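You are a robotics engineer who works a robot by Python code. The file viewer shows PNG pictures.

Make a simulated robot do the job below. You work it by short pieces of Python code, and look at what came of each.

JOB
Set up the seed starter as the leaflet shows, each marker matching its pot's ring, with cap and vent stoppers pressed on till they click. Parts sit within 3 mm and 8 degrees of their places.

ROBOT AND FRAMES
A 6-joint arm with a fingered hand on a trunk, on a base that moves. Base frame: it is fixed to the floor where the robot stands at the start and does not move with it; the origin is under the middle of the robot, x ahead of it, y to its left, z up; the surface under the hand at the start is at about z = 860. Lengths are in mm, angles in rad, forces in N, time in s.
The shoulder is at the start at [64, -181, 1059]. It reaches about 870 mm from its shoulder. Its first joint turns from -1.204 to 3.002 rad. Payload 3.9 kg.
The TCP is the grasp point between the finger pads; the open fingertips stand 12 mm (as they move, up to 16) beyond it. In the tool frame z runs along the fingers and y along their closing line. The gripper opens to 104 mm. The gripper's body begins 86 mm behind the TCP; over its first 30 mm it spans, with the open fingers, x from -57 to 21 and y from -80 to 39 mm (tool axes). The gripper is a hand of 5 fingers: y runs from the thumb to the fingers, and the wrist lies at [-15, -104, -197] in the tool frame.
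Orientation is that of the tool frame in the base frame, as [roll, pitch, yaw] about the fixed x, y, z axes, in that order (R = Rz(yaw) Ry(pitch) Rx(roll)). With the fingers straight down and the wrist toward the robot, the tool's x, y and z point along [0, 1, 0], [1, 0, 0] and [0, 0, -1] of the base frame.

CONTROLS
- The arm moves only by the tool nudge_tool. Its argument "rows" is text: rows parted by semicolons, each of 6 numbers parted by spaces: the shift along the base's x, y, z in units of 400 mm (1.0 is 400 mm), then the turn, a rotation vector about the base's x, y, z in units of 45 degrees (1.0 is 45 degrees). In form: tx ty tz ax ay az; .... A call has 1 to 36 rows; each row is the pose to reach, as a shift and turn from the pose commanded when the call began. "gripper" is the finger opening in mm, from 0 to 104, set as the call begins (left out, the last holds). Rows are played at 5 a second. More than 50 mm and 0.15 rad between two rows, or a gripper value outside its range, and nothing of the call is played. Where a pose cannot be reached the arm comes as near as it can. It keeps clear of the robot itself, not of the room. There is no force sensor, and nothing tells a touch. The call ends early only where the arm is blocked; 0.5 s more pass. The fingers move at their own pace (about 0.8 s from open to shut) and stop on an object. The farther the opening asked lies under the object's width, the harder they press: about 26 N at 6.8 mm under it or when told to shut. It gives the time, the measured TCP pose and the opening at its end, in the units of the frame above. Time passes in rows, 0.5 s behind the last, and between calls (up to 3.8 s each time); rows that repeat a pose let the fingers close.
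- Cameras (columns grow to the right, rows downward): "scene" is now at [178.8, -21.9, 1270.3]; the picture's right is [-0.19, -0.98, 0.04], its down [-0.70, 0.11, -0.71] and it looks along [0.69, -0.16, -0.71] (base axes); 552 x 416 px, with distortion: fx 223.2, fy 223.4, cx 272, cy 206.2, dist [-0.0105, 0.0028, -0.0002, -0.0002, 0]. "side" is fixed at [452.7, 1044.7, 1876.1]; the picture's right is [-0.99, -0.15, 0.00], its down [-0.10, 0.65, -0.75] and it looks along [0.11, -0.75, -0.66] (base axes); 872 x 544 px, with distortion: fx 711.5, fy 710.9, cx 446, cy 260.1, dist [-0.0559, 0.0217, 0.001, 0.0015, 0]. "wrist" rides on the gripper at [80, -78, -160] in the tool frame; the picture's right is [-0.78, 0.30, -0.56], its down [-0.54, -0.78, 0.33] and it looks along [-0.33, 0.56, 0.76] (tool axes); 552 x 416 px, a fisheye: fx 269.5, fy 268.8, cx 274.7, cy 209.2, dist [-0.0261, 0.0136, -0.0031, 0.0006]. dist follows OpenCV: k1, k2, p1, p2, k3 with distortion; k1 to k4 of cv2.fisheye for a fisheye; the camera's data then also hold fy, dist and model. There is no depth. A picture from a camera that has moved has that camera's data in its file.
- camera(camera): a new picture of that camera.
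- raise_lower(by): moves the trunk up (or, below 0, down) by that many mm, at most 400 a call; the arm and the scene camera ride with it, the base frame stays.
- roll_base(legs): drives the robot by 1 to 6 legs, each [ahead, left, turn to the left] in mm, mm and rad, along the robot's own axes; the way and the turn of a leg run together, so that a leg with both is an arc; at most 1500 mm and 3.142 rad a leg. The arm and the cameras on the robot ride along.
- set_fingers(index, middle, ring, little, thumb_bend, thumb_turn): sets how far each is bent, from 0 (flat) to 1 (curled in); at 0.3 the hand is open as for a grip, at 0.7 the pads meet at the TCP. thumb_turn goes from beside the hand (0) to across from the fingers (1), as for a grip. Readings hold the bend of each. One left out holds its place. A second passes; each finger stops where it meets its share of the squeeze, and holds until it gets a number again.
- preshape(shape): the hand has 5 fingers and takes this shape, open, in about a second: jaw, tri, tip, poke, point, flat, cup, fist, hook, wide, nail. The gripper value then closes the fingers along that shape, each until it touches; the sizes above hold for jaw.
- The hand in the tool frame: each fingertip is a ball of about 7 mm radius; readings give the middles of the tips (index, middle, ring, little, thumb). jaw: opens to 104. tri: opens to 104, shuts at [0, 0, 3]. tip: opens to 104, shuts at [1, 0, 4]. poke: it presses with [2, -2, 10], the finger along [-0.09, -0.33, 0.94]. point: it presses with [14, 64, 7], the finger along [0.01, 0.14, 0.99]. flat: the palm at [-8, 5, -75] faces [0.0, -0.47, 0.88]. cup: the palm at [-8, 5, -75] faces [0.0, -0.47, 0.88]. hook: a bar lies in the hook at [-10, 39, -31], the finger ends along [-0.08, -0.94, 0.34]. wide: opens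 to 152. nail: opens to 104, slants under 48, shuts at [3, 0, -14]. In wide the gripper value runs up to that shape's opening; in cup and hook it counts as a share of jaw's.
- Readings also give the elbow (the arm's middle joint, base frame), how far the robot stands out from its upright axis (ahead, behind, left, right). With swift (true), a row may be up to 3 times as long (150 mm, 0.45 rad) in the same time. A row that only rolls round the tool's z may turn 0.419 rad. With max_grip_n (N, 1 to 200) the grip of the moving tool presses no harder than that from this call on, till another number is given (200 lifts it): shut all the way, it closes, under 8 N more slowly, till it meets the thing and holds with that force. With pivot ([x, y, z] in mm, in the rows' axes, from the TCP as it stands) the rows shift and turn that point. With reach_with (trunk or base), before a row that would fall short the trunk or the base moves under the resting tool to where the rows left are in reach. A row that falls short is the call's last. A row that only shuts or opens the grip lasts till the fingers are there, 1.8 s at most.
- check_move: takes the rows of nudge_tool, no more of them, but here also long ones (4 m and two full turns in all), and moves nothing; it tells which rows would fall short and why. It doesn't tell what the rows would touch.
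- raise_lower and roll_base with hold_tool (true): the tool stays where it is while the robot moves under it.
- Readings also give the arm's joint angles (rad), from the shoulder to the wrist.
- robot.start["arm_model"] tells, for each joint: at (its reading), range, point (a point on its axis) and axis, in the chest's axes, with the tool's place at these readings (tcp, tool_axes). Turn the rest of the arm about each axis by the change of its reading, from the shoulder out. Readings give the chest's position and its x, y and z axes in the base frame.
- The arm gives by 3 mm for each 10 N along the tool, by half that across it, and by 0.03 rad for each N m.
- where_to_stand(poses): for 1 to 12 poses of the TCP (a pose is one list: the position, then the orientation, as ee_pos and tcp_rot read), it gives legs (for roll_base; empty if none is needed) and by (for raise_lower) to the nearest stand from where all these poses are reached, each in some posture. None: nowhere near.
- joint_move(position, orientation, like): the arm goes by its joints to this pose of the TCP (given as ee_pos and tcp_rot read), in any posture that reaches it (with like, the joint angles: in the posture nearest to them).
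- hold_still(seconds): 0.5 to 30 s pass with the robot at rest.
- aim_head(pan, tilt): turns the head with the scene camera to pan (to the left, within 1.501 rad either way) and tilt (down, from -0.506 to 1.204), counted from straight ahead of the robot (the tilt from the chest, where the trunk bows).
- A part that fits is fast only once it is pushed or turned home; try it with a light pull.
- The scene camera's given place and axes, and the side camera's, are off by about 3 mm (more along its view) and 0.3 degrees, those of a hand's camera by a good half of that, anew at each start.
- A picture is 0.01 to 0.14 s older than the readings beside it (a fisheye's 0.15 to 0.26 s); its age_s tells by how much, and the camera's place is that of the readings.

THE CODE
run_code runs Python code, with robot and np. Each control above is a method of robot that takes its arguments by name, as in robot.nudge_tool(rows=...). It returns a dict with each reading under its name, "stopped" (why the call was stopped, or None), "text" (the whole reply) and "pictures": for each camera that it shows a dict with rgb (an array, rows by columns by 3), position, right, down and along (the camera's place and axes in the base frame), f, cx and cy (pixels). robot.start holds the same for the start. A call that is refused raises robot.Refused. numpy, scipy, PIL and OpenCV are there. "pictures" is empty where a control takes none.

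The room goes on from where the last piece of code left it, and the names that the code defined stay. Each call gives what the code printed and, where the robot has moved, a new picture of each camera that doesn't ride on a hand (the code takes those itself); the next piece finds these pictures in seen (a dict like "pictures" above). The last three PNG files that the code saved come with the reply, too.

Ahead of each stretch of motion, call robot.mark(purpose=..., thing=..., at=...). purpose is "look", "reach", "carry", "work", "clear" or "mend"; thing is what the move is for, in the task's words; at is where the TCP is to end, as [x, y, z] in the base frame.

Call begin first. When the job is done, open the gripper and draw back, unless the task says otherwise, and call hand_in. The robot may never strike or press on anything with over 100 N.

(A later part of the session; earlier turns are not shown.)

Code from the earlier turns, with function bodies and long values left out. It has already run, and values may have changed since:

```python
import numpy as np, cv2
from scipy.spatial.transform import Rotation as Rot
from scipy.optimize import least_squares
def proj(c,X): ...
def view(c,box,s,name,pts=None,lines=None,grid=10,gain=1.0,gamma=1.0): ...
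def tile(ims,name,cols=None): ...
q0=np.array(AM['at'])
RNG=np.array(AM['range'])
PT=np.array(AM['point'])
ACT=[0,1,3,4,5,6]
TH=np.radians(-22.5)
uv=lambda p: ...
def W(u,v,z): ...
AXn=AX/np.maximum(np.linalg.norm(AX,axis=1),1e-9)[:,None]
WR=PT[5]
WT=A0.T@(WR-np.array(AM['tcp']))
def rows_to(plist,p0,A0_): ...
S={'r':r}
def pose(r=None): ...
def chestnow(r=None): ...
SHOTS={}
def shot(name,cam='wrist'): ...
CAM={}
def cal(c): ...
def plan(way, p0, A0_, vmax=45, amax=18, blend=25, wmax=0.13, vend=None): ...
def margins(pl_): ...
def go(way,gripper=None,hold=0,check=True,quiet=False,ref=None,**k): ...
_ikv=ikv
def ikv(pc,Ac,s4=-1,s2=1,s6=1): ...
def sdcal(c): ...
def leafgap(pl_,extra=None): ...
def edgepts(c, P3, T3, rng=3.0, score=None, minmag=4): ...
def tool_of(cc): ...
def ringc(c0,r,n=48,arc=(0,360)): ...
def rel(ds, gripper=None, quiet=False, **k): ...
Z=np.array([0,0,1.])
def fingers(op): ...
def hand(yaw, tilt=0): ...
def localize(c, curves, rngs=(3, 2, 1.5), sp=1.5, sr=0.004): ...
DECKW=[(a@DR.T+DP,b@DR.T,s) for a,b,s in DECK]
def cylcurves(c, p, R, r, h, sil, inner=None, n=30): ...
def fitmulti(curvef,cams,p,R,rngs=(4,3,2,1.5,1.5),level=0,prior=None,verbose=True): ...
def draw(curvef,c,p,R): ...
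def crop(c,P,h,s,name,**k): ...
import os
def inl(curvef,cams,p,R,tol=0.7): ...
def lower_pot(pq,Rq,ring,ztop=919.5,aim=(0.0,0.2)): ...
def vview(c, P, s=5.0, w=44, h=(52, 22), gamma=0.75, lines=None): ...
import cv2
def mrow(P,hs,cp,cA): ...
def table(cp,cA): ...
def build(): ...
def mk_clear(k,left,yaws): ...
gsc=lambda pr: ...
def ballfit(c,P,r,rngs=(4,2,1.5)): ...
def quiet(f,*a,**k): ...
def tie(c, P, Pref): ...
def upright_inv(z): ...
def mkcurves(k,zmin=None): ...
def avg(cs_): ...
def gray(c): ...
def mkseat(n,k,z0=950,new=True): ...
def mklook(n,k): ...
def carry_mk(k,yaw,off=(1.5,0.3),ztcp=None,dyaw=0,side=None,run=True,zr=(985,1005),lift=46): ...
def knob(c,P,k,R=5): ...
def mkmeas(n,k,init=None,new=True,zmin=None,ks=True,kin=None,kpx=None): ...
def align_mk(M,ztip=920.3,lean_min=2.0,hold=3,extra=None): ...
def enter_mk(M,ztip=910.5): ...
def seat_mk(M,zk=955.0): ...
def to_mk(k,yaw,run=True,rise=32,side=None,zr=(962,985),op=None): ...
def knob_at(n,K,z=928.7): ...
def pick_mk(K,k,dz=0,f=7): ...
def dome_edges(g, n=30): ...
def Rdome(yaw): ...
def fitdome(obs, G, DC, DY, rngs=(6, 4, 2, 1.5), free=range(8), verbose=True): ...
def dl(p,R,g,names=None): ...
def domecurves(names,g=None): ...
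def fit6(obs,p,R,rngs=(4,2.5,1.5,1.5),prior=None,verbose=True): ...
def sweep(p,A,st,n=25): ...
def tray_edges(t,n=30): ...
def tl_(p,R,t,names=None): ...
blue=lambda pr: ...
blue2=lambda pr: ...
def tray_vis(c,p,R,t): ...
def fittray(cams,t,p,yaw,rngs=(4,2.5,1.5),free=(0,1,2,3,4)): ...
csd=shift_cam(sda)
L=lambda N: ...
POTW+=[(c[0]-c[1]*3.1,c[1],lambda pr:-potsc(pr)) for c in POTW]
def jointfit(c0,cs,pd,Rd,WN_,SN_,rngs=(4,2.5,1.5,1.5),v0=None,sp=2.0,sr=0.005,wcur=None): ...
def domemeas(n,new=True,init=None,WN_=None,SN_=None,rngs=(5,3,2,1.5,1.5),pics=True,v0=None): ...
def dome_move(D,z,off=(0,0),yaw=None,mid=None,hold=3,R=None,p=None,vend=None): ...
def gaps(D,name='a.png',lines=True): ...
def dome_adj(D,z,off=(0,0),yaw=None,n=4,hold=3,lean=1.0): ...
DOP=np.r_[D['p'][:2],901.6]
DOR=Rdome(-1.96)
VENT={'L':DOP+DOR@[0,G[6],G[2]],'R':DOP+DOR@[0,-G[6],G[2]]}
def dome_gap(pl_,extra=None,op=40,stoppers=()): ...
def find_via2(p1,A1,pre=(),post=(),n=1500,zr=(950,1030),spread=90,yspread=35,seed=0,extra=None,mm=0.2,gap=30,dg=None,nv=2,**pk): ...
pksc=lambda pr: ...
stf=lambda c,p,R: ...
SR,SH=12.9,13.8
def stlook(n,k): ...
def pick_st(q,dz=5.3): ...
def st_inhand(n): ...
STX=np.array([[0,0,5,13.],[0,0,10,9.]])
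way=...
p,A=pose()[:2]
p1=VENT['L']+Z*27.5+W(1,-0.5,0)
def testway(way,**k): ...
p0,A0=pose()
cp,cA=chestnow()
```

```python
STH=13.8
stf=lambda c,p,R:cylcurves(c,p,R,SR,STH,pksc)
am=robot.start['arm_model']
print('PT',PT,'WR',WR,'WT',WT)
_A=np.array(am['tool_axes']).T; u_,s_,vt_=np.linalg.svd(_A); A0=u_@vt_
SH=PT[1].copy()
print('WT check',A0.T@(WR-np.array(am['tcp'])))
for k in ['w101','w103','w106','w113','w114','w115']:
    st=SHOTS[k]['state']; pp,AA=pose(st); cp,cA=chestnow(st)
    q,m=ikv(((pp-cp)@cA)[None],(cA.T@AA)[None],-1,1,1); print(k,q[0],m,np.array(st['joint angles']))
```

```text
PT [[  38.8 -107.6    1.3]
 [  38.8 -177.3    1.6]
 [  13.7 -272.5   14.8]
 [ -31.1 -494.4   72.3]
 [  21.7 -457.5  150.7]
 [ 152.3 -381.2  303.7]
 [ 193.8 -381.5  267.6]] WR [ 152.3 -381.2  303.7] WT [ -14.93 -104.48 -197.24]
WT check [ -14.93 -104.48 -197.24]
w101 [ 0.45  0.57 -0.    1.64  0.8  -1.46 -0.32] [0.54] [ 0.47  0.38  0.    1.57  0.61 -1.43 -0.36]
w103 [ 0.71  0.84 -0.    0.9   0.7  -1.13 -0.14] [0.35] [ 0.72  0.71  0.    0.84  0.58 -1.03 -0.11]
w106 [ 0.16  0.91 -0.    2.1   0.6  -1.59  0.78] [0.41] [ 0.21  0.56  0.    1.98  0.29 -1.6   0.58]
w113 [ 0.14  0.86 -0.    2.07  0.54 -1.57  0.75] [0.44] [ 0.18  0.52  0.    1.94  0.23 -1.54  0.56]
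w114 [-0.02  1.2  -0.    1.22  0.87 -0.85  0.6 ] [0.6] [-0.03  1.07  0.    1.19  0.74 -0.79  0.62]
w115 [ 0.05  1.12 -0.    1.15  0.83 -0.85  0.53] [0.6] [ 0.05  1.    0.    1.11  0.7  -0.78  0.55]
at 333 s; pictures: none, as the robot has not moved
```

```python
def fk_(q):
    R=np.eye(3); t=np.zeros(3)
    for i in (0,1,3,4,5,6):
        a=np.array(am['axis'][i]); a/=np.linalg.norm(a); Ri=Rot.from_rotvec(a*(q[i]-am['at'][i])).as_matrix(); pi=np.array(am['point'][i])
        t=t+R@(pi-Ri@pi); R=R@Ri
    return R@np.array(am['tcp'])+t,R@A0
for k in ['w101','w106','w115']:
    st=SHOTS[k]['state']; pp,AA=pose(st); cp,cA=chestnow(st); f,Af=fk_(st['joint angles']); print(k,f,(pp-cp)@cA,Rot.from_matrix(Af.T@cA.T@AA).as_rotvec())
    q,m=ikv(((pp-cp)@cA)[None],(cA.T@AA)[None],-1,1,1); print('   ',fk_(q[0])[0])
print(AXn,RNG,ACT)
```

```text
w101 [ 586.4  -318.63 -355.96] [ 586.35 -322.01 -358.81] [ 0.  0. -0.]
    [ 565.27 -369.56 -317.28]
w106 [ 494.23 -388.65 -308.84] [ 496.45 -390.34 -312.01] [ 0.  0. -0.]
    [ 473.71 -419.25 -244.8 ]
w115 [ 406.55 -712.11 -426.77] [ 407.88 -714.68 -430.86] [ 0. -0. -0.]
    [ 409.5  -732.33 -368.03]
[[-0.   -1.    0.  ]
 [-0.46 -0.   -0.89]
 [ 0.    0.    0.  ]
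 [-0.85  0.29  0.44]
 [ 0.52  0.61  0.6 ]
 [ 0.4  -0.79  0.46]
 [ 0.75 -0.01 -0.66]] [[-1.15  2.97]
 [-0.4   2.57]
 [ 0.    0.  ]
 [ 0.03  2.51]
 [-2.86  2.86]
 [-2.01  2.01]
 [-3.    3.  ]] [0, 1, 3, 4, 5, 6]
at 333 s; pictures: none, as the robot has not moved
```

```python
print(q0, am['at'])
q0=np.array(am['at'])
for k in ['w101','w103','w106','w113','w114','w115']:
    st=SHOTS[k]['state']; pp,AA=pose(st); cp,cA=chestnow(st)
    q,m=ikv(((pp-cp)@cA)[None],(cA.T@AA)[None],-1,1,1); print(k,q[0],m,np.array(st['joint angles']), fk_(q[0])[0]-(pp-cp)@cA)
```

```text
[ 1.09  1.86  0.    2.26  1.94 -1.58  0.65] [1.09345, 1.85808, 0.0, 2.25514, 1.94116, -1.58197, 0.64979]
w101 [ 0.45  0.57 -0.    1.64  0.8  -1.46 -0.32] [0.54] [ 0.47  0.38  0.    1.57  0.61 -1.43 -0.36] [-21.08 -47.55  41.53]
w103 [ 0.71  0.84 -0.    0.9   0.7  -1.13 -0.14] [0.35] [ 0.72  0.71  0.    0.84  0.58 -1.03 -0.11] [-31.42 -36.05  53.45]
w106 [ 0.16  0.91 -0.    2.1   0.6  -1.59  0.78] [0.41] [ 0.21  0.56  0.    1.98  0.29 -1.6   0.58] [-22.74 -28.9   67.2 ]
w113 [ 0.14  0.86 -0.    2.07  0.54 -1.57  0.75] [0.44] [ 0.18  0.52  0.    1.94  0.23 -1.54  0.56] [-22.52 -31.37  69.75]
w114 [-0.02  1.2  -0.    1.22  0.87 -0.85  0.6 ] [0.6] [-0.03  1.07  0.    1.19  0.74 -0.79  0.62] [  4.82 -13.45  61.17]
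w115 [ 0.05  1.12 -0.    1.15  0.83 -0.85  0.53] [0.6] [ 0.05  1.    0.    1.11  0.7  -0.78  0.55] [  1.62 -17.65  62.83]
at 333 s; pictures: none, as the robot has not moved
```

```python
_AX=np.array([np.array(a)/max(np.linalg.norm(a),1e-9) for a in am['axis']]); _PT=np.array(am['point']); _AT=np.array(am['at']); _TCP=np.array(am['tcp']); _A00=A0.copy(); _RG=np.array(am['range']); _J=[0,1,3,4,5,6]
def fkj(q):
    n=len(q); R=np.tile(np.eye(3),(n,1,1)); t=np.zeros((n,3)); ax=[];pt=[]
    for i in _J:
        ax.append(R@_AX[i]); pt.append(R@_PT[i]+t)
        Ri=Rot.from_rotvec(_AX[i][None]*(q[:,i]-_AT[i])[:,None]).as_matrix(); t=t+np.einsum('nij,nj->ni',R,_PT[i]-Ri@_PT[i]); R=R@Ri
    p=R@_TCP+t; ax=np.stack(ax,2); pt=np.stack(pt,2)
    J=np.concatenate([np.cross(ax,p[:,:,None]-pt,axis=1)/400,ax],1); return p,R@_A00,J
def iknum(pc,Ac,q,it=25):
    q=np.array(q,float).copy()
    for _ in range(it):
        p,R,J=fkj(q); e=np.c_[(pc-p)/400,Rot.from_matrix(Ac@R.transpose(0,2,1)).as_rotvec()]
        if abs(e).max()<1e-4: break
        d=np.linalg.solve(J.transpose(0,2,1)@J+1e-4*np.eye(6),np.einsum('nji,nj->ni',J,e)[...,None])[...,0]; d*=np.minimum(1,0.4/np.maximum(abs(d).max(1),1e-9))[:,None]; q[:,_J]+=d
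    p,R,J=fkj(q); err=np.linalg.norm(pc-p,axis=1); sv=np.linalg.svd(J,compute_uv=False)[:,-1]
    m=np.minimum((q-_RG[:,0])[:,_J].min(1),(_RG[:,1]-q)[:,_J].min(1)); return q,np.where(err>1,-1,m),sv
def ikpath(pl_,chest=None,qs=None):
    cp,cA=chest or chestnow(); qs=S['r']['joint angles'] if qs is None else qs
    return iknum((np.array([p for p,A in pl_])-cp)@cA,cA.T@np.array([A for p,A in pl_]),np.tile(qs,(len(pl_),1)))
yw=lambda A:np.degrees(np.arctan2(A[1,1],A[0,1])-TH)
def testway(way,show=True,**k):
    pa,Aa=pose(); pl_=plan(way,pa,Aa,**k); q,m,sv=ikpath(pl_)
    if show: print(np.round(np.c_[[np.r_[uv(p),p[2],yw(A)] for p,A in pl_],q,m,sv],2))
    t=robot.check_move(rows=rows_to(pl_,pa,Aa))['text']; print(t.split('\n')[0][:300]); print('leaf',round(leafgap(pl_)),'dome',round(dome_gap(pl_,STX,19),1)); return pl_
pl_=testway(way)
print(margins(pl_))
for y_ in range(-20,71,10):
    q,m,sv=ikpath([(p1,hand(y_)),(p1-Z*28,hand(y_))]); print(y_,q[0],m,sv)
```

```text
[[ 565.59  148.36  898.4   -20.16    0.05    1.01    0.      1.11    0.72   -0.79    0.54    1.08    0.15]
 [ 565.14  153.23  920.64  -18.38   -0.02    1.08    0.      1.2     0.78   -0.81    0.58    1.14    0.14]
 [ 563.4   172.19  933.49  -11.43   -0.1     1.15    0.      1.29    0.88   -0.77    0.52    1.06    0.12]
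 [ 560.56  195.61  945.63   -4.2    -0.18    1.23    0.      1.38    0.99   -0.72    0.46    0.97    0.1 ]
 [ 553.4   232.94  964.18    2.23   -0.41    1.43    0.      1.53    1.07   -0.57    0.59    0.75    0.03]
 [ 545.6   272.52  983.64    8.49   -0.1     1.19    0.      1.65    1.08   -0.9     0.32   -1.      0.12]
 [ 539.13  313.37 1000.7    13.78   -0.42    1.55    0.      1.77    1.13   -0.57    0.58   -1.      0.02]
 [ 533.35  354.89 1016.49   18.55   -0.61    1.8     0.      1.86    1.13   -0.36    0.77   -1.      0.11]
 [ 527.62  396.46 1031.77   23.31   -0.29    1.5     0.      1.92    1.06   -0.74    0.56    0.59    0.01]
 [ 523.46  439.48 1031.96   27.98    0.05    1.07    0.      1.95    0.94   -1.17    0.29    0.56    0.13]
 [ 520.2   483.34 1023.45   32.6     0.18    0.83    0.      1.95    0.82   -1.36    0.15    0.56    0.19]
 [ 516.94  527.2  1014.93   37.22    0.27    0.63    0.      1.93    0.72   -1.48    0.02    0.53    0.24]
 [ 515.31  549.15 1002.63   39.53    0.3     0.53    0.      1.91    0.65   -1.5    -0.06    0.5     0.27]
 [ 514.97  553.64  993.8    40.      0.29    0.5     0.      1.89    0.64   -1.49   -0.08    0.51    0.28]]
would fall short: row 6, 7, 8, 9, 10, 11 (row 6: the arm can't take that pose from this posture; short by 44.0 mm and 0.105 rad; another posture of the arm reaches the last pose; with reach_with the robot looks for a place from which the rows are in reach)
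leaf 52 dome 8.2
[ 0.63  0.54  0.42  0.29 -0.04 -1.   -1.   -1.   -1.    0.24  0.43  0.52  0.54  0.54]
-20 [ 0.37  0.09  0.    1.79 -0.35 -1.66  0.64] [0.35 0.42] [0.37 0.38]
-10 [ 0.35  0.14  0.    1.84 -0.2  -1.63  0.52] [0.37 0.46] [0.35 0.36]
0 [ 0.32  0.21  0.    1.88 -0.05 -1.61  0.4 ] [0.4  0.49] [0.32 0.34]
10 [ 0.3   0.29  0.    1.91  0.12 -1.58  0.29] [0.43 0.51] [0.31 0.33]
20 [ 0.29  0.36  0.    1.92  0.29 -1.55  0.18] [0.46 0.54] [0.29 0.31]
30 [ 0.28  0.44  0.    1.92  0.47 -1.51  0.06] [0.49 0.57] [0.28 0.3 ]
40 [ 0.29  0.5   0.    1.89  0.64 -1.49 -0.08] [0.51 0.58] [0.28 0.3 ]
50 [ 0.31  0.55  0.    1.85  0.79 -1.49 -0.24] [0.52 0.57] [0.28 0.3 ]
60 [ 0.35  0.58  0.    1.8   0.93 -1.52 -0.41] [0.49 0.54] [0.28 0.29]
70 [ 0.4   0.59  0.    1.73  1.03 -1.57 -0.59] [0.43 0.48] [0.28 0.29]
at 333 s; pictures: scene, side
```

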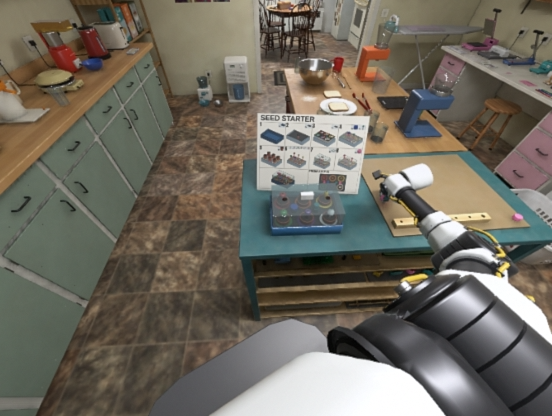

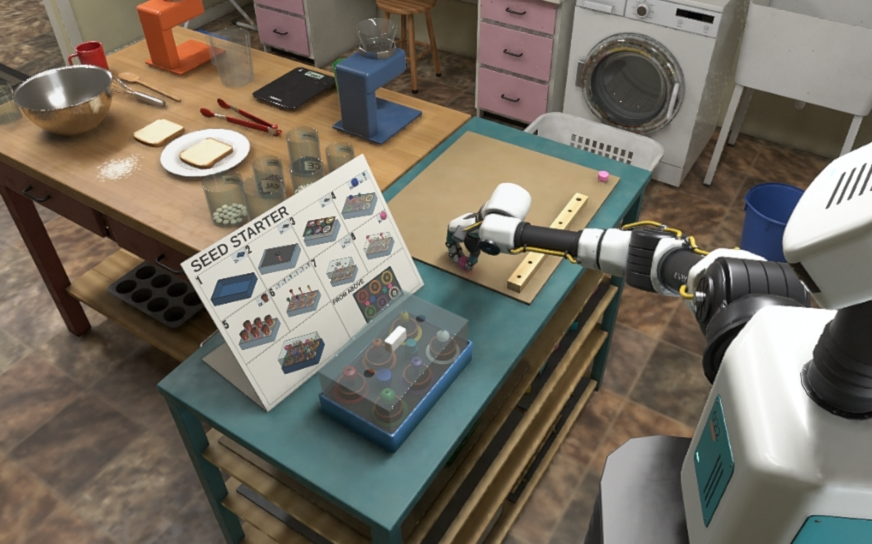

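```python
pa,Aa=pose(); A1=hand(40)
way=find_via2(p1,A1,pre=[(pa+Z*35,Aa)],post=[],extra=STX,mm=0.25,gap=35,dg=(8,lambda pl_:dome_gap(pl_,STX,19)),nv=3,n=1500)
pl_=testway(way)
for i in range(len(pl_)-1): print(i,round(dome_gap(pl_[i:i+2],STX,19),1),end='; ')
```

```text
leaf gap 42 dome gap 8.1
[0.63 0.55 0.48 0.43 0.37 0.29 0.25 0.27 0.34 0.42 0.5  0.56 0.55 0.54]
[[ 566.  566.  567.  569.  569.  567.  563.  558.  554.  550.  540.  527.  519.  515.]
 [ 148.  153.  172.  196.  227.  267.  309.  351.  393.  435.  475.  515.  542.  554.]
 [ 898.  920.  930.  940.  953.  968.  984.  999. 1015. 1030. 1025. 1009.  998.  994.]
 [ -20.  -18.  -11.   -4.    3.    8.   12.   16.   19.   23.   28.   34.   38.   40.]]
[[ 565.59  148.36  898.44  -20.16    0.05    1.01    0.      1.11    0.72   -0.79    0.54    1.08    0.15]
 [ 565.93  153.28  920.06  -18.36   -0.01    1.08    0.      1.19    0.78   -0.81    0.57    1.15    0.14]
 [ 567.26  172.31  930.37  -11.38   -0.05    1.12    0.      1.26    0.87   -0.79    0.47    1.11    0.13]
 [ 568.57  195.62  939.78   -3.94   -0.07    1.15    0.      1.32    0.96   -0.78    0.37    1.08    0.13]
 [ 569.32  227.4   952.99    3.3    -0.09    1.19    0.      1.4     1.03   -0.79    0.29    1.07    0.12]
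 [ 566.56  266.76  968.02    8.02   -0.11    1.21    0.      1.52    1.02   -0.82    0.32    0.99    0.11]
 [ 562.5   308.73  983.63   11.78   -0.09    1.2     0.      1.63    0.98   -0.88    0.35    0.88    0.11]
 [ 558.44  350.71  999.23   15.54   -0.02    1.14    0.      1.72    0.94   -1.      0.34    0.79    0.12]
 [ 554.38  392.68 1014.84   19.31    0.08    1.04    0.      1.79    0.88   -1.14    0.3     0.72    0.15]
 [ 550.14  434.61 1029.81   23.12    0.19    0.92    0.      1.84    0.82   -1.29    0.24    0.67    0.18]
 [ 540.38  475.3  1025.18   28.29    0.25    0.78    0.      1.88    0.76   -1.39    0.15    0.62    0.21]
 [ 527.42  515.27 1009.17   34.27    0.27    0.64    0.      1.89    0.7    -1.44    0.04    0.56    0.25]
 [ 518.6   542.45  998.28   38.33    0.29    0.54    0.      1.89    0.65   -1.48   -0.04    0.53    0.27]
 [ 514.97  553.64  993.8    40.      0.29    0.5     0.      1.89    0.64   -1.49   -0.08    0.51    0.28]]
every row is in reach
leaf 42 dome 8.1
0 176.3; 1 159.4; 2 141.3; 3 109.1; 4 67.5; 5 28.2; 6 13.8; 7 18.8; 8 34.2; 9 23.1; 10 8.1; 11 10.0; 12 8.2;
at 333 s; pictures: scene, side
```

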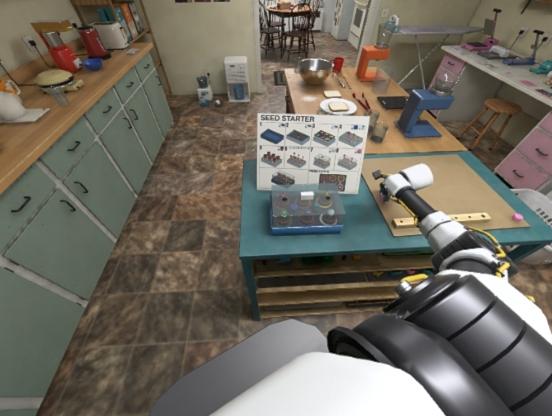

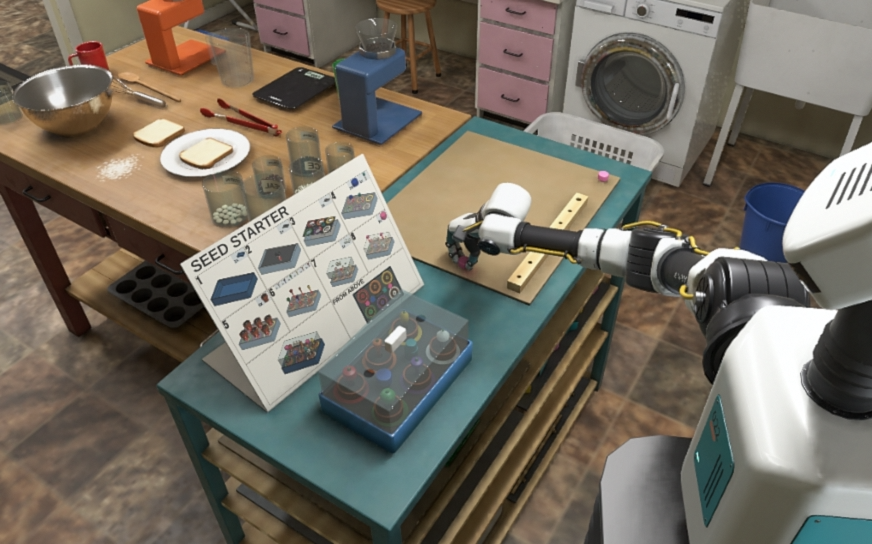

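```python
def domeW(names): return [(c[0]@DOR.T+DOP,c[1]@DOR.T,None) for c in domecurves(names)]
def stmeas(n,side,init=None,new=True):
    if new:
        w=shot('w%d'%n); SHOTS['sd%d'%n]=avg([shot('sd%d'%n,'side') for _ in range(3)])
    w=SHOTS['w%d'%n]; cs=sdcal(SHOTS['sd%d'%n]); cs['position']=csd['position']
    cw=localize(cal(w),DECKW+POTW+domeW(['tl','tr','tf','vl','vr']),rngs=(4,2.5,1.5),sp=2,sr=.005)
    pv,Av=tool_of(cw); p,A=pose(w['state']); print('tool by vision - reading',uv(pv-p),round((pv-p)[2],1))
    out=[]
    for o in ([[0,0,-1],[-1.6,1.3,0],[2,0,-2],[0,-2,0]] if init is None else [init]):
        q,R=fitmulti(stf,[cw,cs],pv+Av@np.array(o,float),np.eye(3),verbose=False); out.append((inl(stf,[cw,cs],q,R),q,R))
    k,q,R=max(out,key=lambda o:o[0]); B=q-R[:,2]*(STH+4.3)
    print('inl',[o[0] for o in out],'top uv',uv(q),'z',round(q[2],1),'lean',np.degrees(uv(R[:,2])),'in tool',Av.T@(q-pv),'| plug end - vent',uv(B-VENT[side]),round((B-VENT[side])[2],1))
    vr=ringc(VENT[side],9.2,40)[0]
    tile([crop(cw,q-Z*10,42,7,'t.png',grid=20,gamma=.8,lines=draw(stf,cw,q,R)+[vr]),crop(cs,q-Z*10,21,14,'t.png',grid=10,gain=1.2,lines=draw(stf,cs,q,R)+[vr]),
          crop(cw,q-Z*10,42,7,'t.png',grid=20,gamma=.8),crop(cs,q-Z*10,21,14,'t.png',grid=10,gain=1.2)],'a.png',cols=2); os.remove('t.png')
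    return q,R,cw,cs
way=[(pa+Z*35,Aa),(W(570,227,956),hand(0)),(W(561,350,1003),hand(14)),(W(551,450,1030),hand(24)),(W(528,535,1020),hand(37)),(p1,A1)]
pl_=testway(way)
gaps=[round(dome_gap(pl_[i:i+2],STX,19),1) for i in range(len(pl_)-1)]; print(gaps)
if min(gaps)>7.5 and leafgap(pl_,STX)>30:
    robot.mark(purpose='carry',thing='first vent stopper',at=[float(x) for x in VENT['L']+Z*14])
    r=go(way,hold=3)
    q,R,cw,cs=stmeas(116,'L')
```

```text
[[ 565.59  148.36  898.    -20.17    0.05    1.01    0.      1.11    0.72   -0.79    0.54    1.08    0.15]
 [ 565.95  154.74  920.41  -18.53   -0.01    1.08    0.      1.2     0.77   -0.81    0.58    1.14    0.14]
 [ 567.39  180.53  935.27  -11.92   -0.06    1.13    0.      1.3     0.85   -0.8     0.53    1.09    0.13]
 [ 568.96  208.48  947.74   -4.75   -0.09    1.17    0.      1.38    0.92   -0.8     0.45    1.06    0.12]
 [ 568.89  240.92  961.28    1.49   -0.1     1.2     0.      1.46    0.96   -0.82    0.41    1.05    0.12]
 [ 566.05  280.99  976.63    6.14   -0.11    1.21    0.      1.57    0.95   -0.86    0.43    0.94    0.11]
 [ 563.1   321.35  992.05   10.74   -0.06    1.18    0.      1.67    0.93   -0.94    0.4     0.85    0.11]
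 [ 559.75  362.12 1006.11   15.19    0.03    1.1     0.      1.74    0.9    -1.06    0.35    0.77    0.14]
 [ 555.63  403.69 1017.5    19.37    0.13    0.99    0.      1.8     0.85   -1.2     0.29    0.72    0.16]
 [ 550.82  445.3  1027.25   23.73    0.22    0.86    0.      1.84    0.79   -1.33    0.22    0.67    0.2 ]
 [ 541.03  486.86 1025.66   29.64    0.28    0.73    0.      1.87    0.74   -1.42    0.12    0.59    0.23]
 [ 529.41  527.03 1018.7    35.8     0.32    0.6     0.      1.89    0.69   -1.49    0.01    0.51    0.25]
 [ 519.52  547.1  1002.93   38.95    0.3     0.53    0.      1.89    0.65   -1.5    -0.05    0.51    0.27]
 [ 514.97  553.64  993.8    40.      0.29    0.5     0.      1.89    0.64   -1.49   -0.08    0.51    0.28]]
every row is in reach
leaf 41 dome 8.2
[np.float64(174.9), np.float64(151.7), np.float64(129.1), np.float64(96.1), np.float64(55.2), np.float64(22.9), np.float64(16.3), np.float64(24.3), np.float64(33.8), np.float64(23.7), np.float64(18.1), np.float64(17.3), np.float64(8.2)]
t 337.2 rows 17 tcp [685.6 312.4 995.4] err [-2.04 -2.03  1.6 ] rot err mrad [ 4.29 -0.31  2.77] grip 19.1 stopped None
localize shift [-1.53  1.53  0.  ] mrad [-0.1   0.6  -9.91] inl 342 / 487
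tool by vision - reading [-0.39  2.4 ] 0.0
inl [155, 157, 154, 155] top uv [515.66 552.68] z 996.7 lean [2.41 0.71] in tool [-1.96  1.2  -1.32] | plug end - vent [ 0.92 -1.69] 12.4
at 337 s; pictures: scene, side, a.png
```

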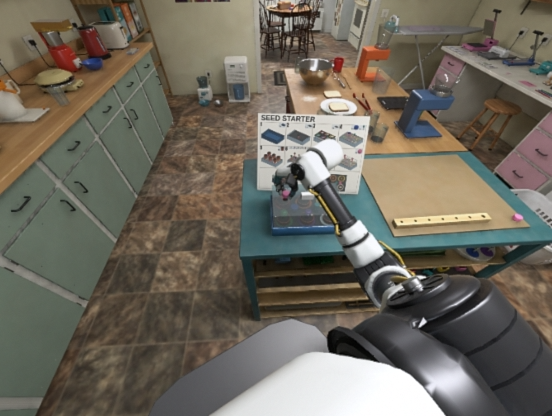

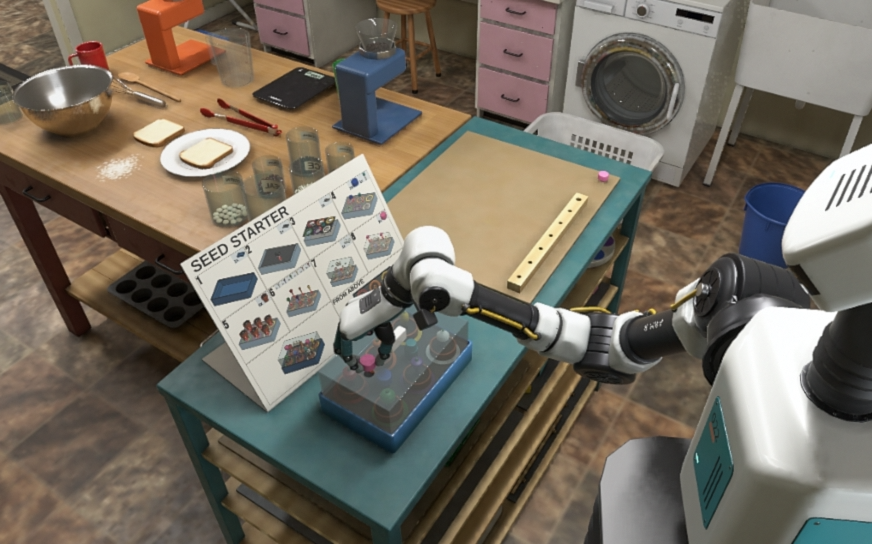

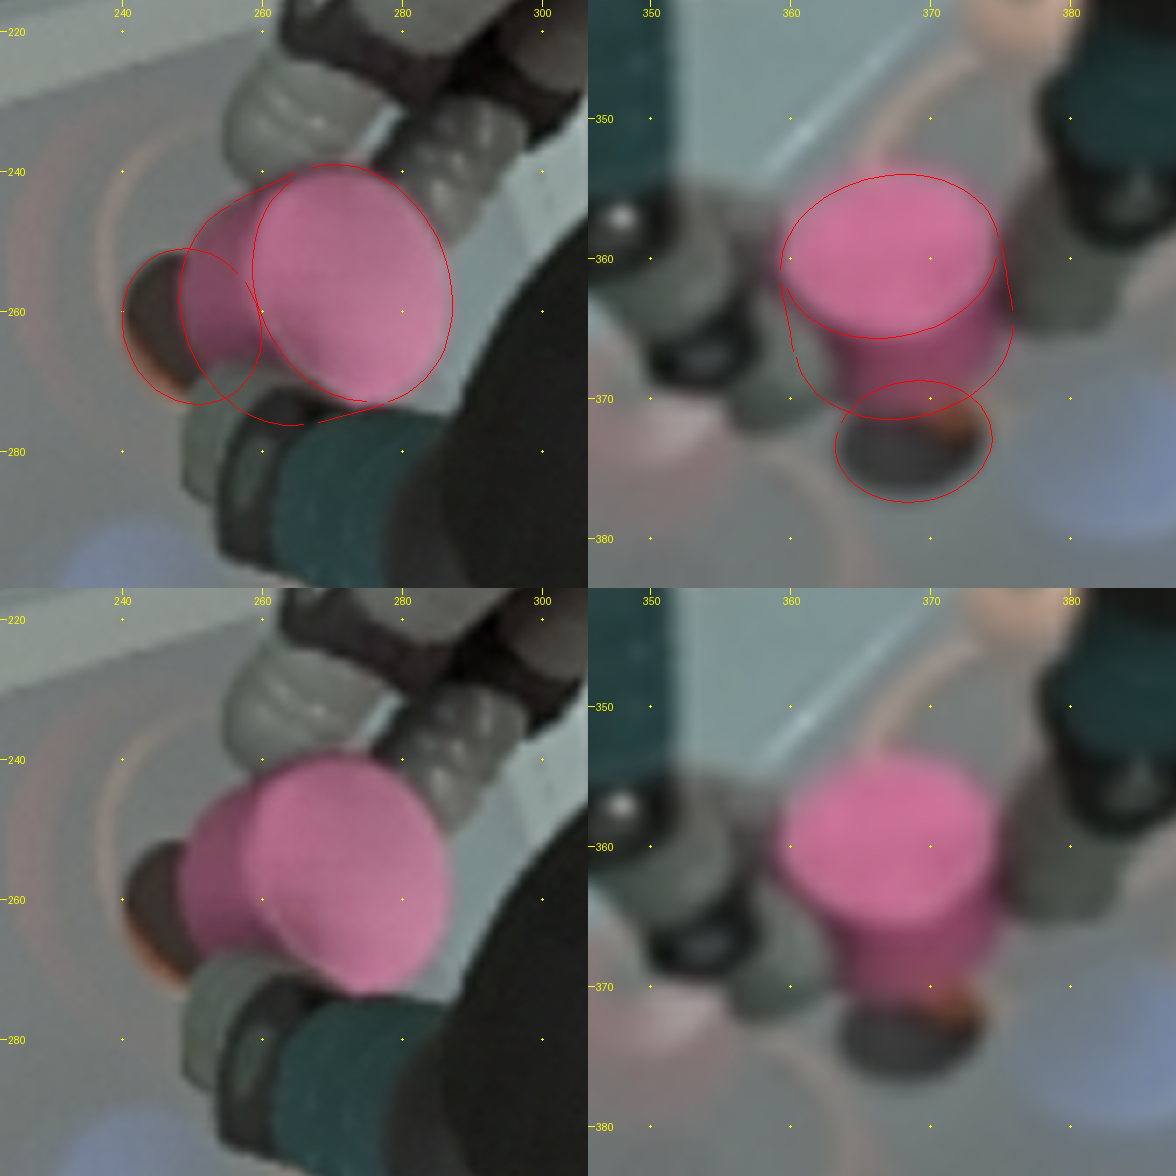

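```python
def ventfit(c,side,arcs=None,r0=9.0,fr=False):
    v=np.zeros(3)
    for rng in (2.5,1.5,1.2):
        Pm,Dm=ringc(VENT[side]+np.r_[v[:2],0],r0+v[2],48)
        e,ok,nn=edgepts(c,Pm,Dm,rng,None,minmag=2.5)
        if arcs is not None: ok&=arcs(Pm)
        s=least_squares(lambda x:np.r_[((proj(c,Pm[ok]+np.r_[x[:2],0]+Dm[ok]*x[2])-e[ok])*nn[ok]).sum(1),(v[2]+x[2])*(0.3 if fr else 30)],np.zeros(3),loss='cauchy',f_scale=.3); v+=s.x
    print('vent off uv',uv(np.r_[v[:2],0]),'r',round(r0+v[2],2),'n',ok.sum(),'inl',(abs(s.fun)<.4).sum()); return v
def notbehind(c,q,R,p,A,op=19):
    # ring points not hidden by the stopper or the fingers
    F=fingers(op); Fw=F[:,:3]@A.T+p; C=np.r_[Fw,[q-R[:,2]*h for h in np.linspace(2,12,5)]]; rr=np.r_[F[:,3]+1,[SR+1]*5]
    def f(Pm):
        d=Pm-c['position']; d/=np.linalg.norm(d,axis=1)[:,None]; w=C-c['position']; t=d@w.T; dist=np.sqrt(np.maximum((w*w).sum(1)[None]-t*t,0)); return (dist>rr[None]).all(1)
    return f
pv,Av=tool_of(cw)
for c in (cw,cs):
    for r0 in (8.6,9.0,9.4): ventfit(c,'L',notbehind(c,q,R,pv,Av),r0)
    ventfit(c,'L',notbehind(c,q,R,pv,Av),9,fr=True)
for c in (cw,cs):
    fitmulti(stf,[c],q,R,rngs=(1.5,1.5),prior=lambda p,R_:np.r_[np.tile((p[2]-q[2])*1.0,20)])
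print(cs['position'],CAM['sd0']['position'])
```

```text
vent off uv [0.05 0.65] r 8.6 n 21 inl 18
vent off uv [0.41 0.35] r 9.0 n 19 inl 14
vent off uv [1.09 0.4 ] r 9.4 n 20 inl 8
vent off uv [-0.62  1.32] r 7.82 n 22 inl 19
vent off uv [ 0.71 -0.14] r 8.6 n 29 inl 30
vent off uv [ 1.09 -0.48] r 9.0 n 28 inl 26
vent off uv [ 1.52 -0.81] r 9.4 n 27 inl 24
vent off uv [ 0.76 -0.18] r 8.65 n 29 inl 30
uv [515.46 552.91] z 996.7 lean (u,v) deg [2.14 2.37] inl 99 / 117
uv [516.17 552.12] z 996.7 lean (u,v) deg [-2.56 -2.87] inl 110 / 116
[ 451.15 1046.17 1875.51] [ 451.77 1043.98 1875.51]
at 337 s; pictures: none, as the robot has not moved
```

```python
VENT['L']=VENT['L']+W(0.3,0.3,0)
def st_move(q,R,side,dz,lean=1.0,hold=3,off=(0,0),cw_=None,**k):
    p,A=pose(); pv,Av=tool_of(cw if cw_ is None else cw_); B=q-R[:,2]*(STH+4.3)
    rv=np.cross(R[:,2],Z)*lean; dR=Rot.from_rotvec(rv).as_matrix()
    Bt=VENT[side]+W(off[0],off[1],0)+Z*dz; pn=p+(Bt+dR@(pv-B)-pv)
    print('shift',uv(pn-p),round((pn-p)[2],1),'turn',np.degrees(rv)); return go([(pn,dR@A)],hold=hold,**k)
r=st_move(q,R,'L',3.0,lean=0.8,amax=6)
q,R,cw,cs=stmeas(117,'L')
pv,Av=tool_of(cw)
for c in (cw,cs):
    fitmulti(stf,[c],q,R,rngs=(1.5,1.5),prior=lambda p,R_:np.r_[np.tile((p[2]-q[2])*1.0,20)])
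```

```text
shift [-1.19  1.82] -9.4 turn [-0.21 -2.    0.  ]
t 338.5 rows 6 tcp [687.9 314.9 984.4] err [ 2.7   0.36 -1.59] rot err mrad [-0.82  3.06  0.07] grip 19.8 stopped None
localize shift [-3.67  1.4  -0.21] mrad [ 7.72  4.15 -3.11] inl 303 / 452
tool by vision - reading [-3.15  0.83] 1.6
inl [156, 154, 156, 157] top uv [514.88 553.85] z 986.1 lean [-1.52  0.25] in tool [-2.82  1.53  0.03] | plug end - vent [ 1.09 -0.67] 1.7
uv [514.47 553.95] z 986.1 lean (u,v) deg [-3.58  0.39] inl 96 / 118
uv [515.44 553.61] z 986.1 lean (u,v) deg [-4.81 -3.13] inl 110 / 114
at 339 s; pictures: scene, side, a.png
```

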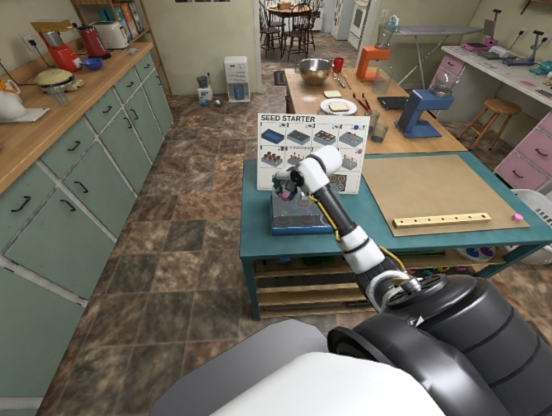

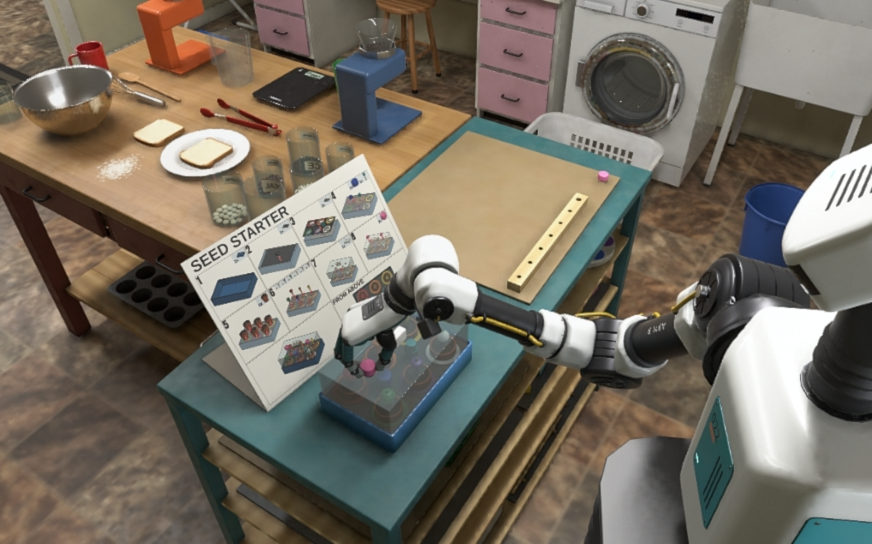

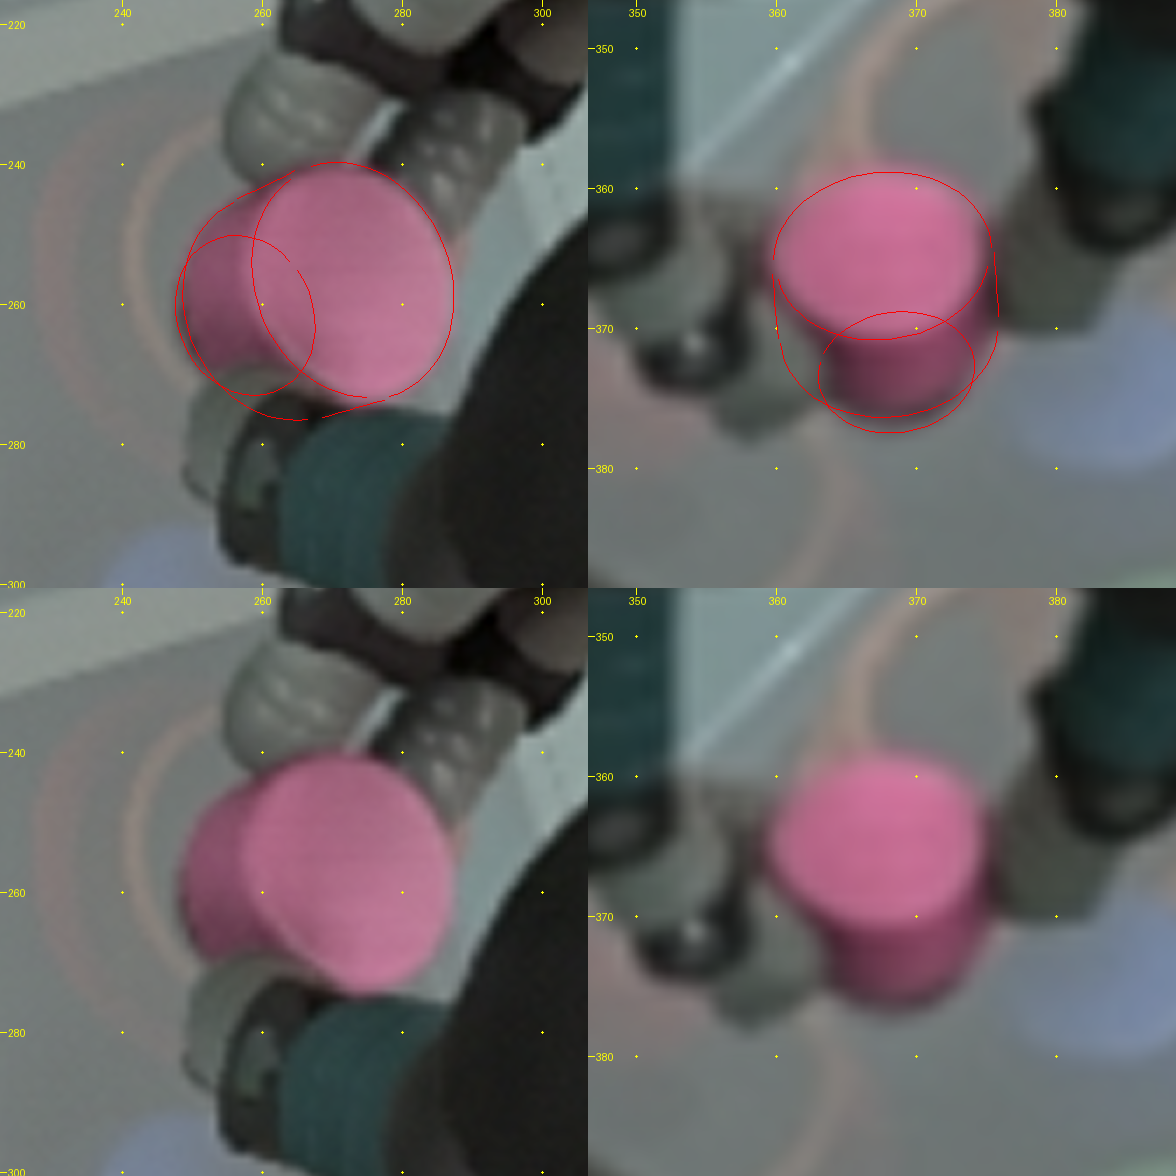

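```python
for k in ('w115','w116','w117'):
    st=SHOTS[k]['state']; print(k,st['ee_pos'],st['tcp_rot'],st['grip_width'],st['fingertips'][:2],st['fingertips'][4],st['bend'],st['joint angles'],st['chest position'],st['trunk travel left (down, up)'],SHOTS[k].get('age_s'))
w=shot('w117b'); print(w.get('age_s'))
a=SHOTS['w117']['rgb'].astype(float); b=w['rgb'].astype(float)
g=lambda x:cv2.cvtColor(x.astype(np.uint8),cv2.COLOR_RGB2GRAY).astype(np.float32)
print(cv2.phaseCorrelate(g(a)[150:400,60:240],g(b)[150:400,60:240]))
cw2=localize(cal(w),DECKW+POTW+domeW(['tl','tr','tf','vr']),rngs=(4,2.5,1.5),sp=2,sr=.005)
L=[c_[0] for c_ in DECKW+POTW+domeW(['tl','tr','tf','vr'])]
view(cw2,(40,60,440,416),3,'a.png',lines=L,grid=50,gamma=.8)
```

```text
w115 [579.3, -79.4, 885.9] [3.139, -0.001, 0.826] 19.1 [[9.3, 15.0, 4.1], [-9.2, 17.3, 4.2]] [0.3, -17.3, 3.2] [0.63, 0.63, 1.0, 1.0, 0.62, 1.0] [0.047, 0.997, 0.0, 1.108, 0.7, -0.778, 0.55] [151.0, 620.3, 1321.5] [-425.0, 32.0] 0.231
w116 [685.6, 312.4, 995.4] [3.14, -0.004, 1.879] 19.1 [[9.3, 15.0, 4.1], [-9.2, 17.3, 4.2]] [0.3, -17.3, 3.2] [0.64, 0.63, 1.0, 1.0, 0.62, 1.0] [0.284, 0.52, 0.0, 1.906, 0.651, -1.494, -0.068] [151.6, 623.2, 1322.6] [-425.0, 32.0] 0.216
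w117 [687.9, 314.9, 984.4] [3.111, 0.01, 1.879] 19.8 [[9.3, 15.0, 4.1], [-8.6, 17.2, 2.6]] [-1.3, -18.1, 1.6] [0.64, 0.63, 1.0, 1.0, 0.62, 1.0] [0.246, 0.508, 0.0, 1.916, 0.625, -1.435, -0.079] [151.5, 623.2, 1322.6] [-425.0, 32.0] 0.216
0.216
((-0.029206678520125706, -0.024604577288556584), 0.9879749487982856)
localize shift [-3.38  1.07  0.15] mrad [ 7.64  2.2  -2.4 ] inl 325 / 459
at 339 s; pictures: a.png
```

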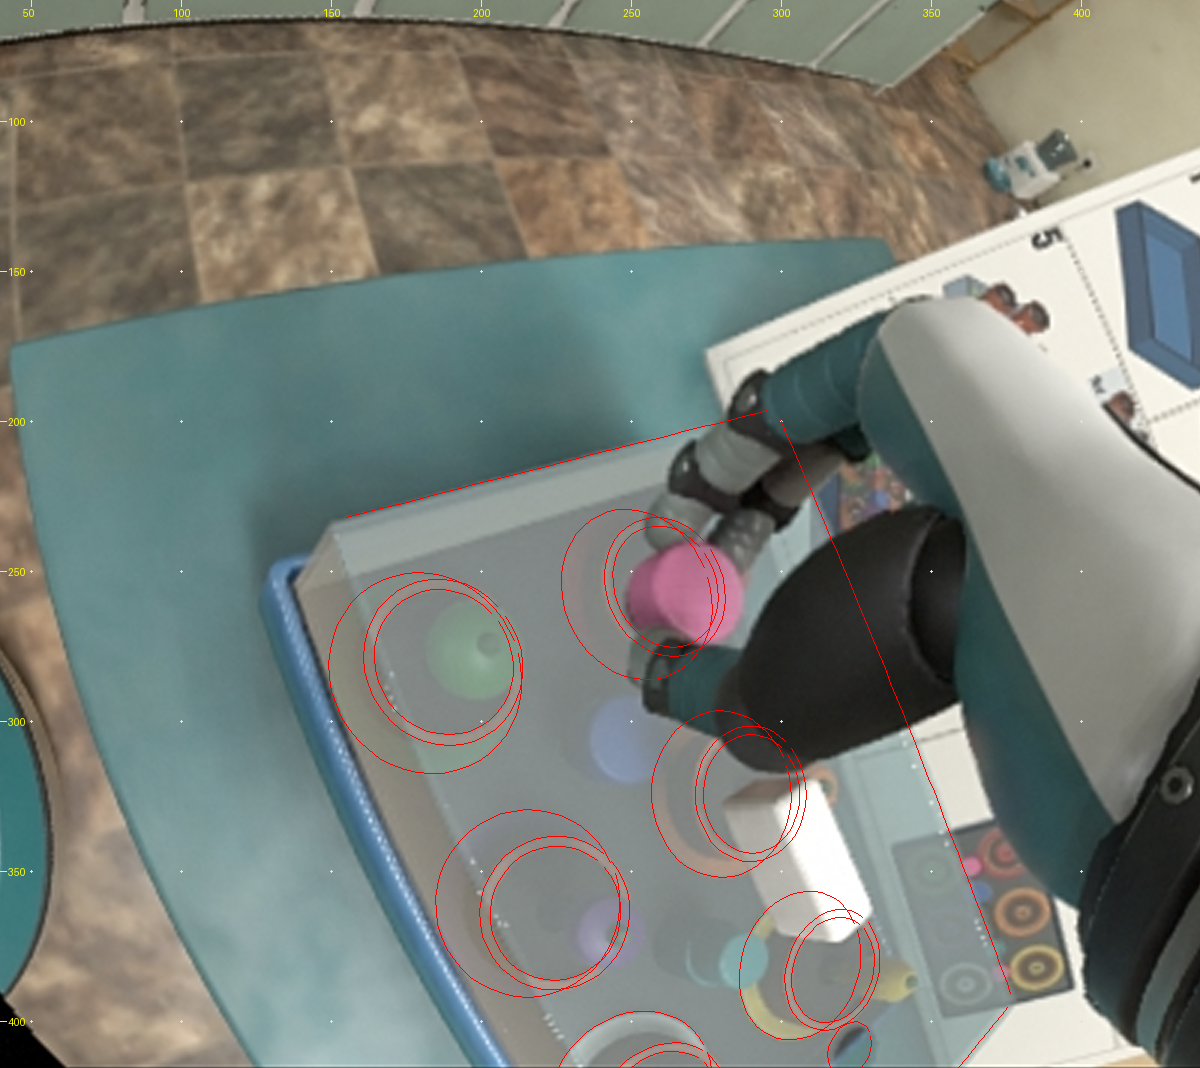

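```python
robot.mark(purpose='work',thing='first vent stopper',at=[float(x) for x in VENT['L']+Z*12])
d=W(-1.1,0.6,0)
r=rel([d+Z*0.3,d-Z*1.5,d-Z*3.5,d-Z*5.5]+[d-Z*5.5]*3,max_grip_n=14)
print(r['fingertips'])
q,R,cw,cs=stmeas(118,'L')
for c in (cw,cs):
    fitmulti(stf,[c],q,R,rngs=(1.5,1.5),prior=lambda p,R_:np.r_[np.tile((p[2]-q[2])*1.0,20)])
```

```text
t 340.0 moved uv [-2.51  0.58] dz -3.1 z 981.3 grip 17.4 None
[[7.8, 13.3, 4.1], [-9.3, 17.6, 3.9], [-24.6, -4.6, -65.4], [-36.8, -5.4, -70.5], [0.1, -15.9, 3.1]]
localize shift [-1.28  1.59 -0.28] mrad [ 0.86 -0.77 -6.86] inl 329 / 442
tool by vision - reading [-1.41  1.08] -0.6
inl [149, 148, 148, 148] top uv [513.6  554.79] z 981.4 lean [-1.21  0.88] in tool [-2.42  1.24 -0.59] | plug end - vent [-0.29  0.07] -3.0
uv [513.32 554.94] z 981.4 lean (u,v) deg [-2.5   2.46] inl 99 / 114
uv [513.9  554.07] z 981.4 lean (u,v) deg [-5.3  -2.77] inl 111 / 115
at 340 s; pictures: scene, side, a.png
```

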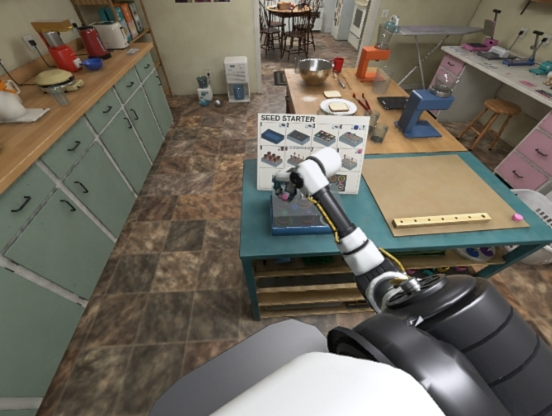

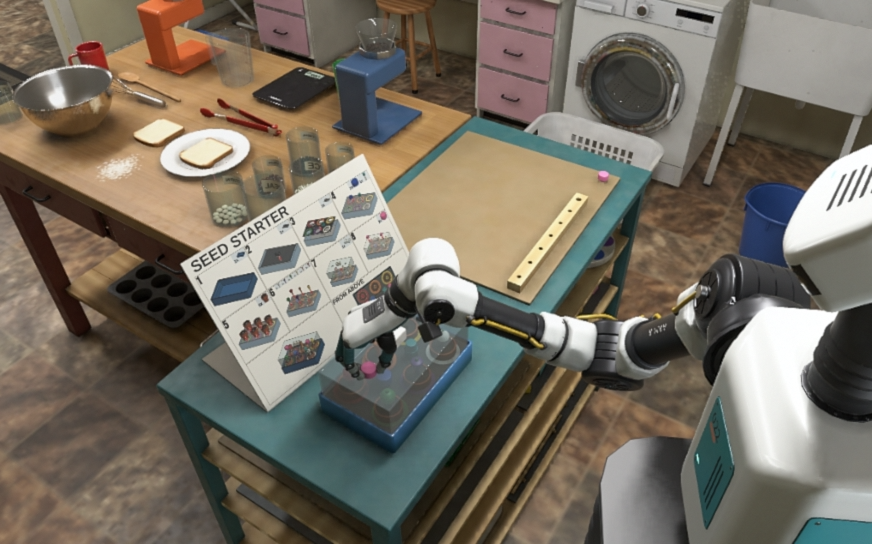

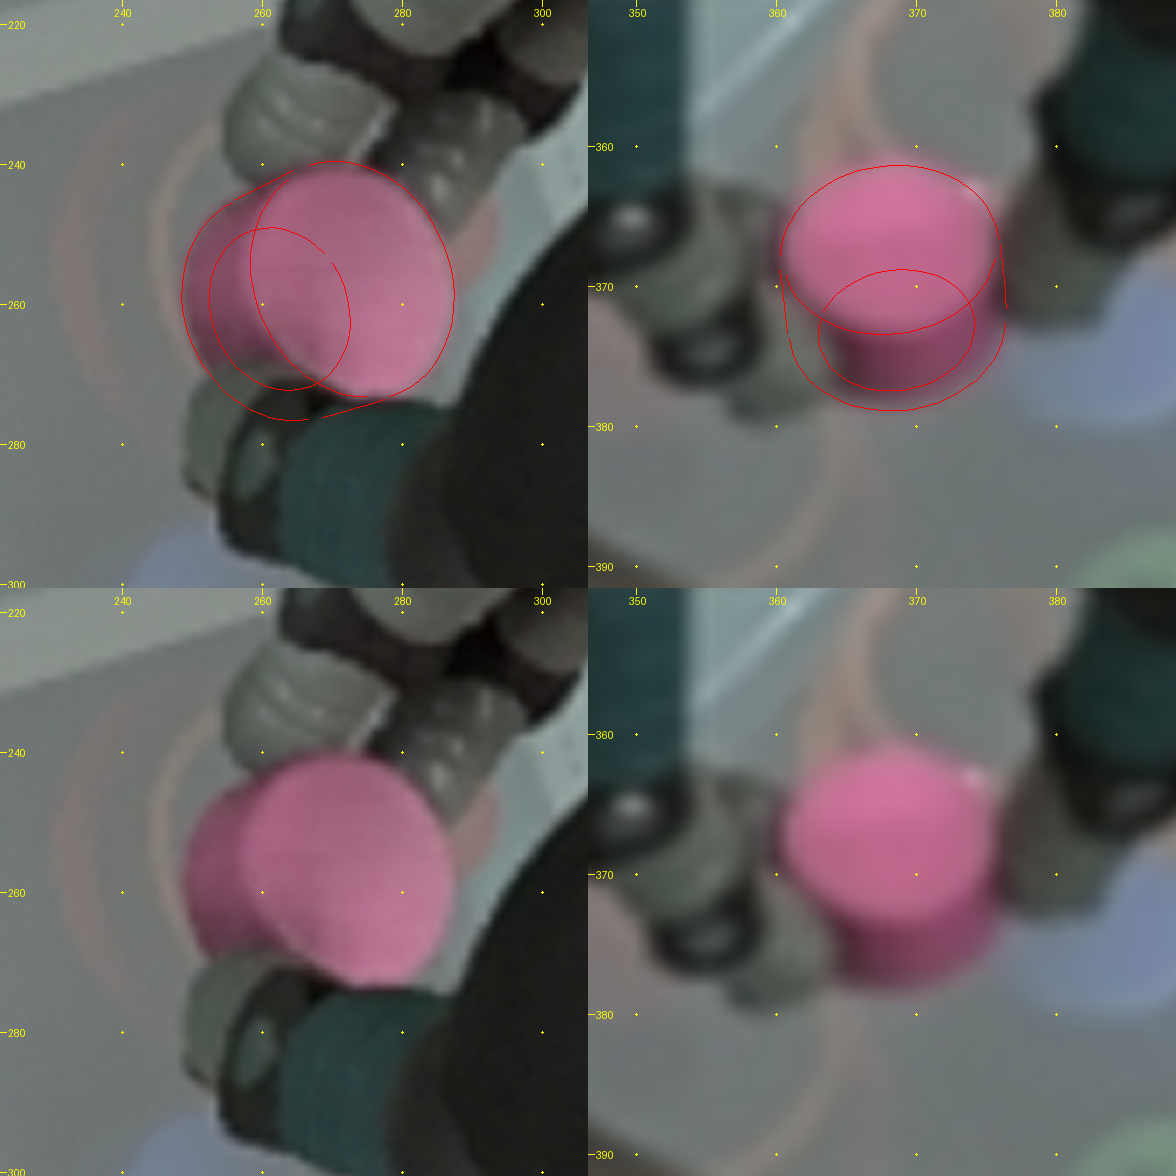

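```python
z_before=pose()[0][2]
r=rel([Z*-x for x in (0.5,2,4,6,8,10,11.5,11.5,11.5,11.5)],max_grip_n=24)
print(r['fingertips'],r['tcp_rot'])
q,R,cw,cs=stmeas(119,'L')
for c in (cw,cs):
    fitmulti(stf,[c],q,R,rngs=(1.5,1.5),prior=lambda p,R_:np.r_[np.tile((p[2]-q[2])*1.0,20)])
```

```text
t 342.1 moved uv [-0.18  1.22] dz -1.8 z 979.5 grip 16.3 None
[[9.6, 13.5, 3.8], [-9.6, 17.3, 4.0], [-24.6, -4.6, -65.4], [-36.8, -5.4, -70.5], [-1.3, -16.1, 1.6]] [3.111, 0.015, 1.88]
localize shift [-0.28  1.03 -0.9 ] mrad [ 2.82 -0.39 -7.71] inl 309 / 448
tool by vision - reading [-2.   -0.35] 0.5
inl [145, 146, 145, 145] top uv [514.46 554.87] z 980.0 lean [-0.7   1.08] in tool [-3.26  2.64  0.09] | plug end - vent [0.4  0.09] -4.4
uv [514.3  555.04] z 980.0 lean (u,v) deg [-0.96  2.47] inl 92 / 117
uv [514.88 553.9 ] z 980.0 lean (u,v) deg [-4.86 -3.55] inl 107 / 113
at 342 s; pictures: scene, side, a.png
```

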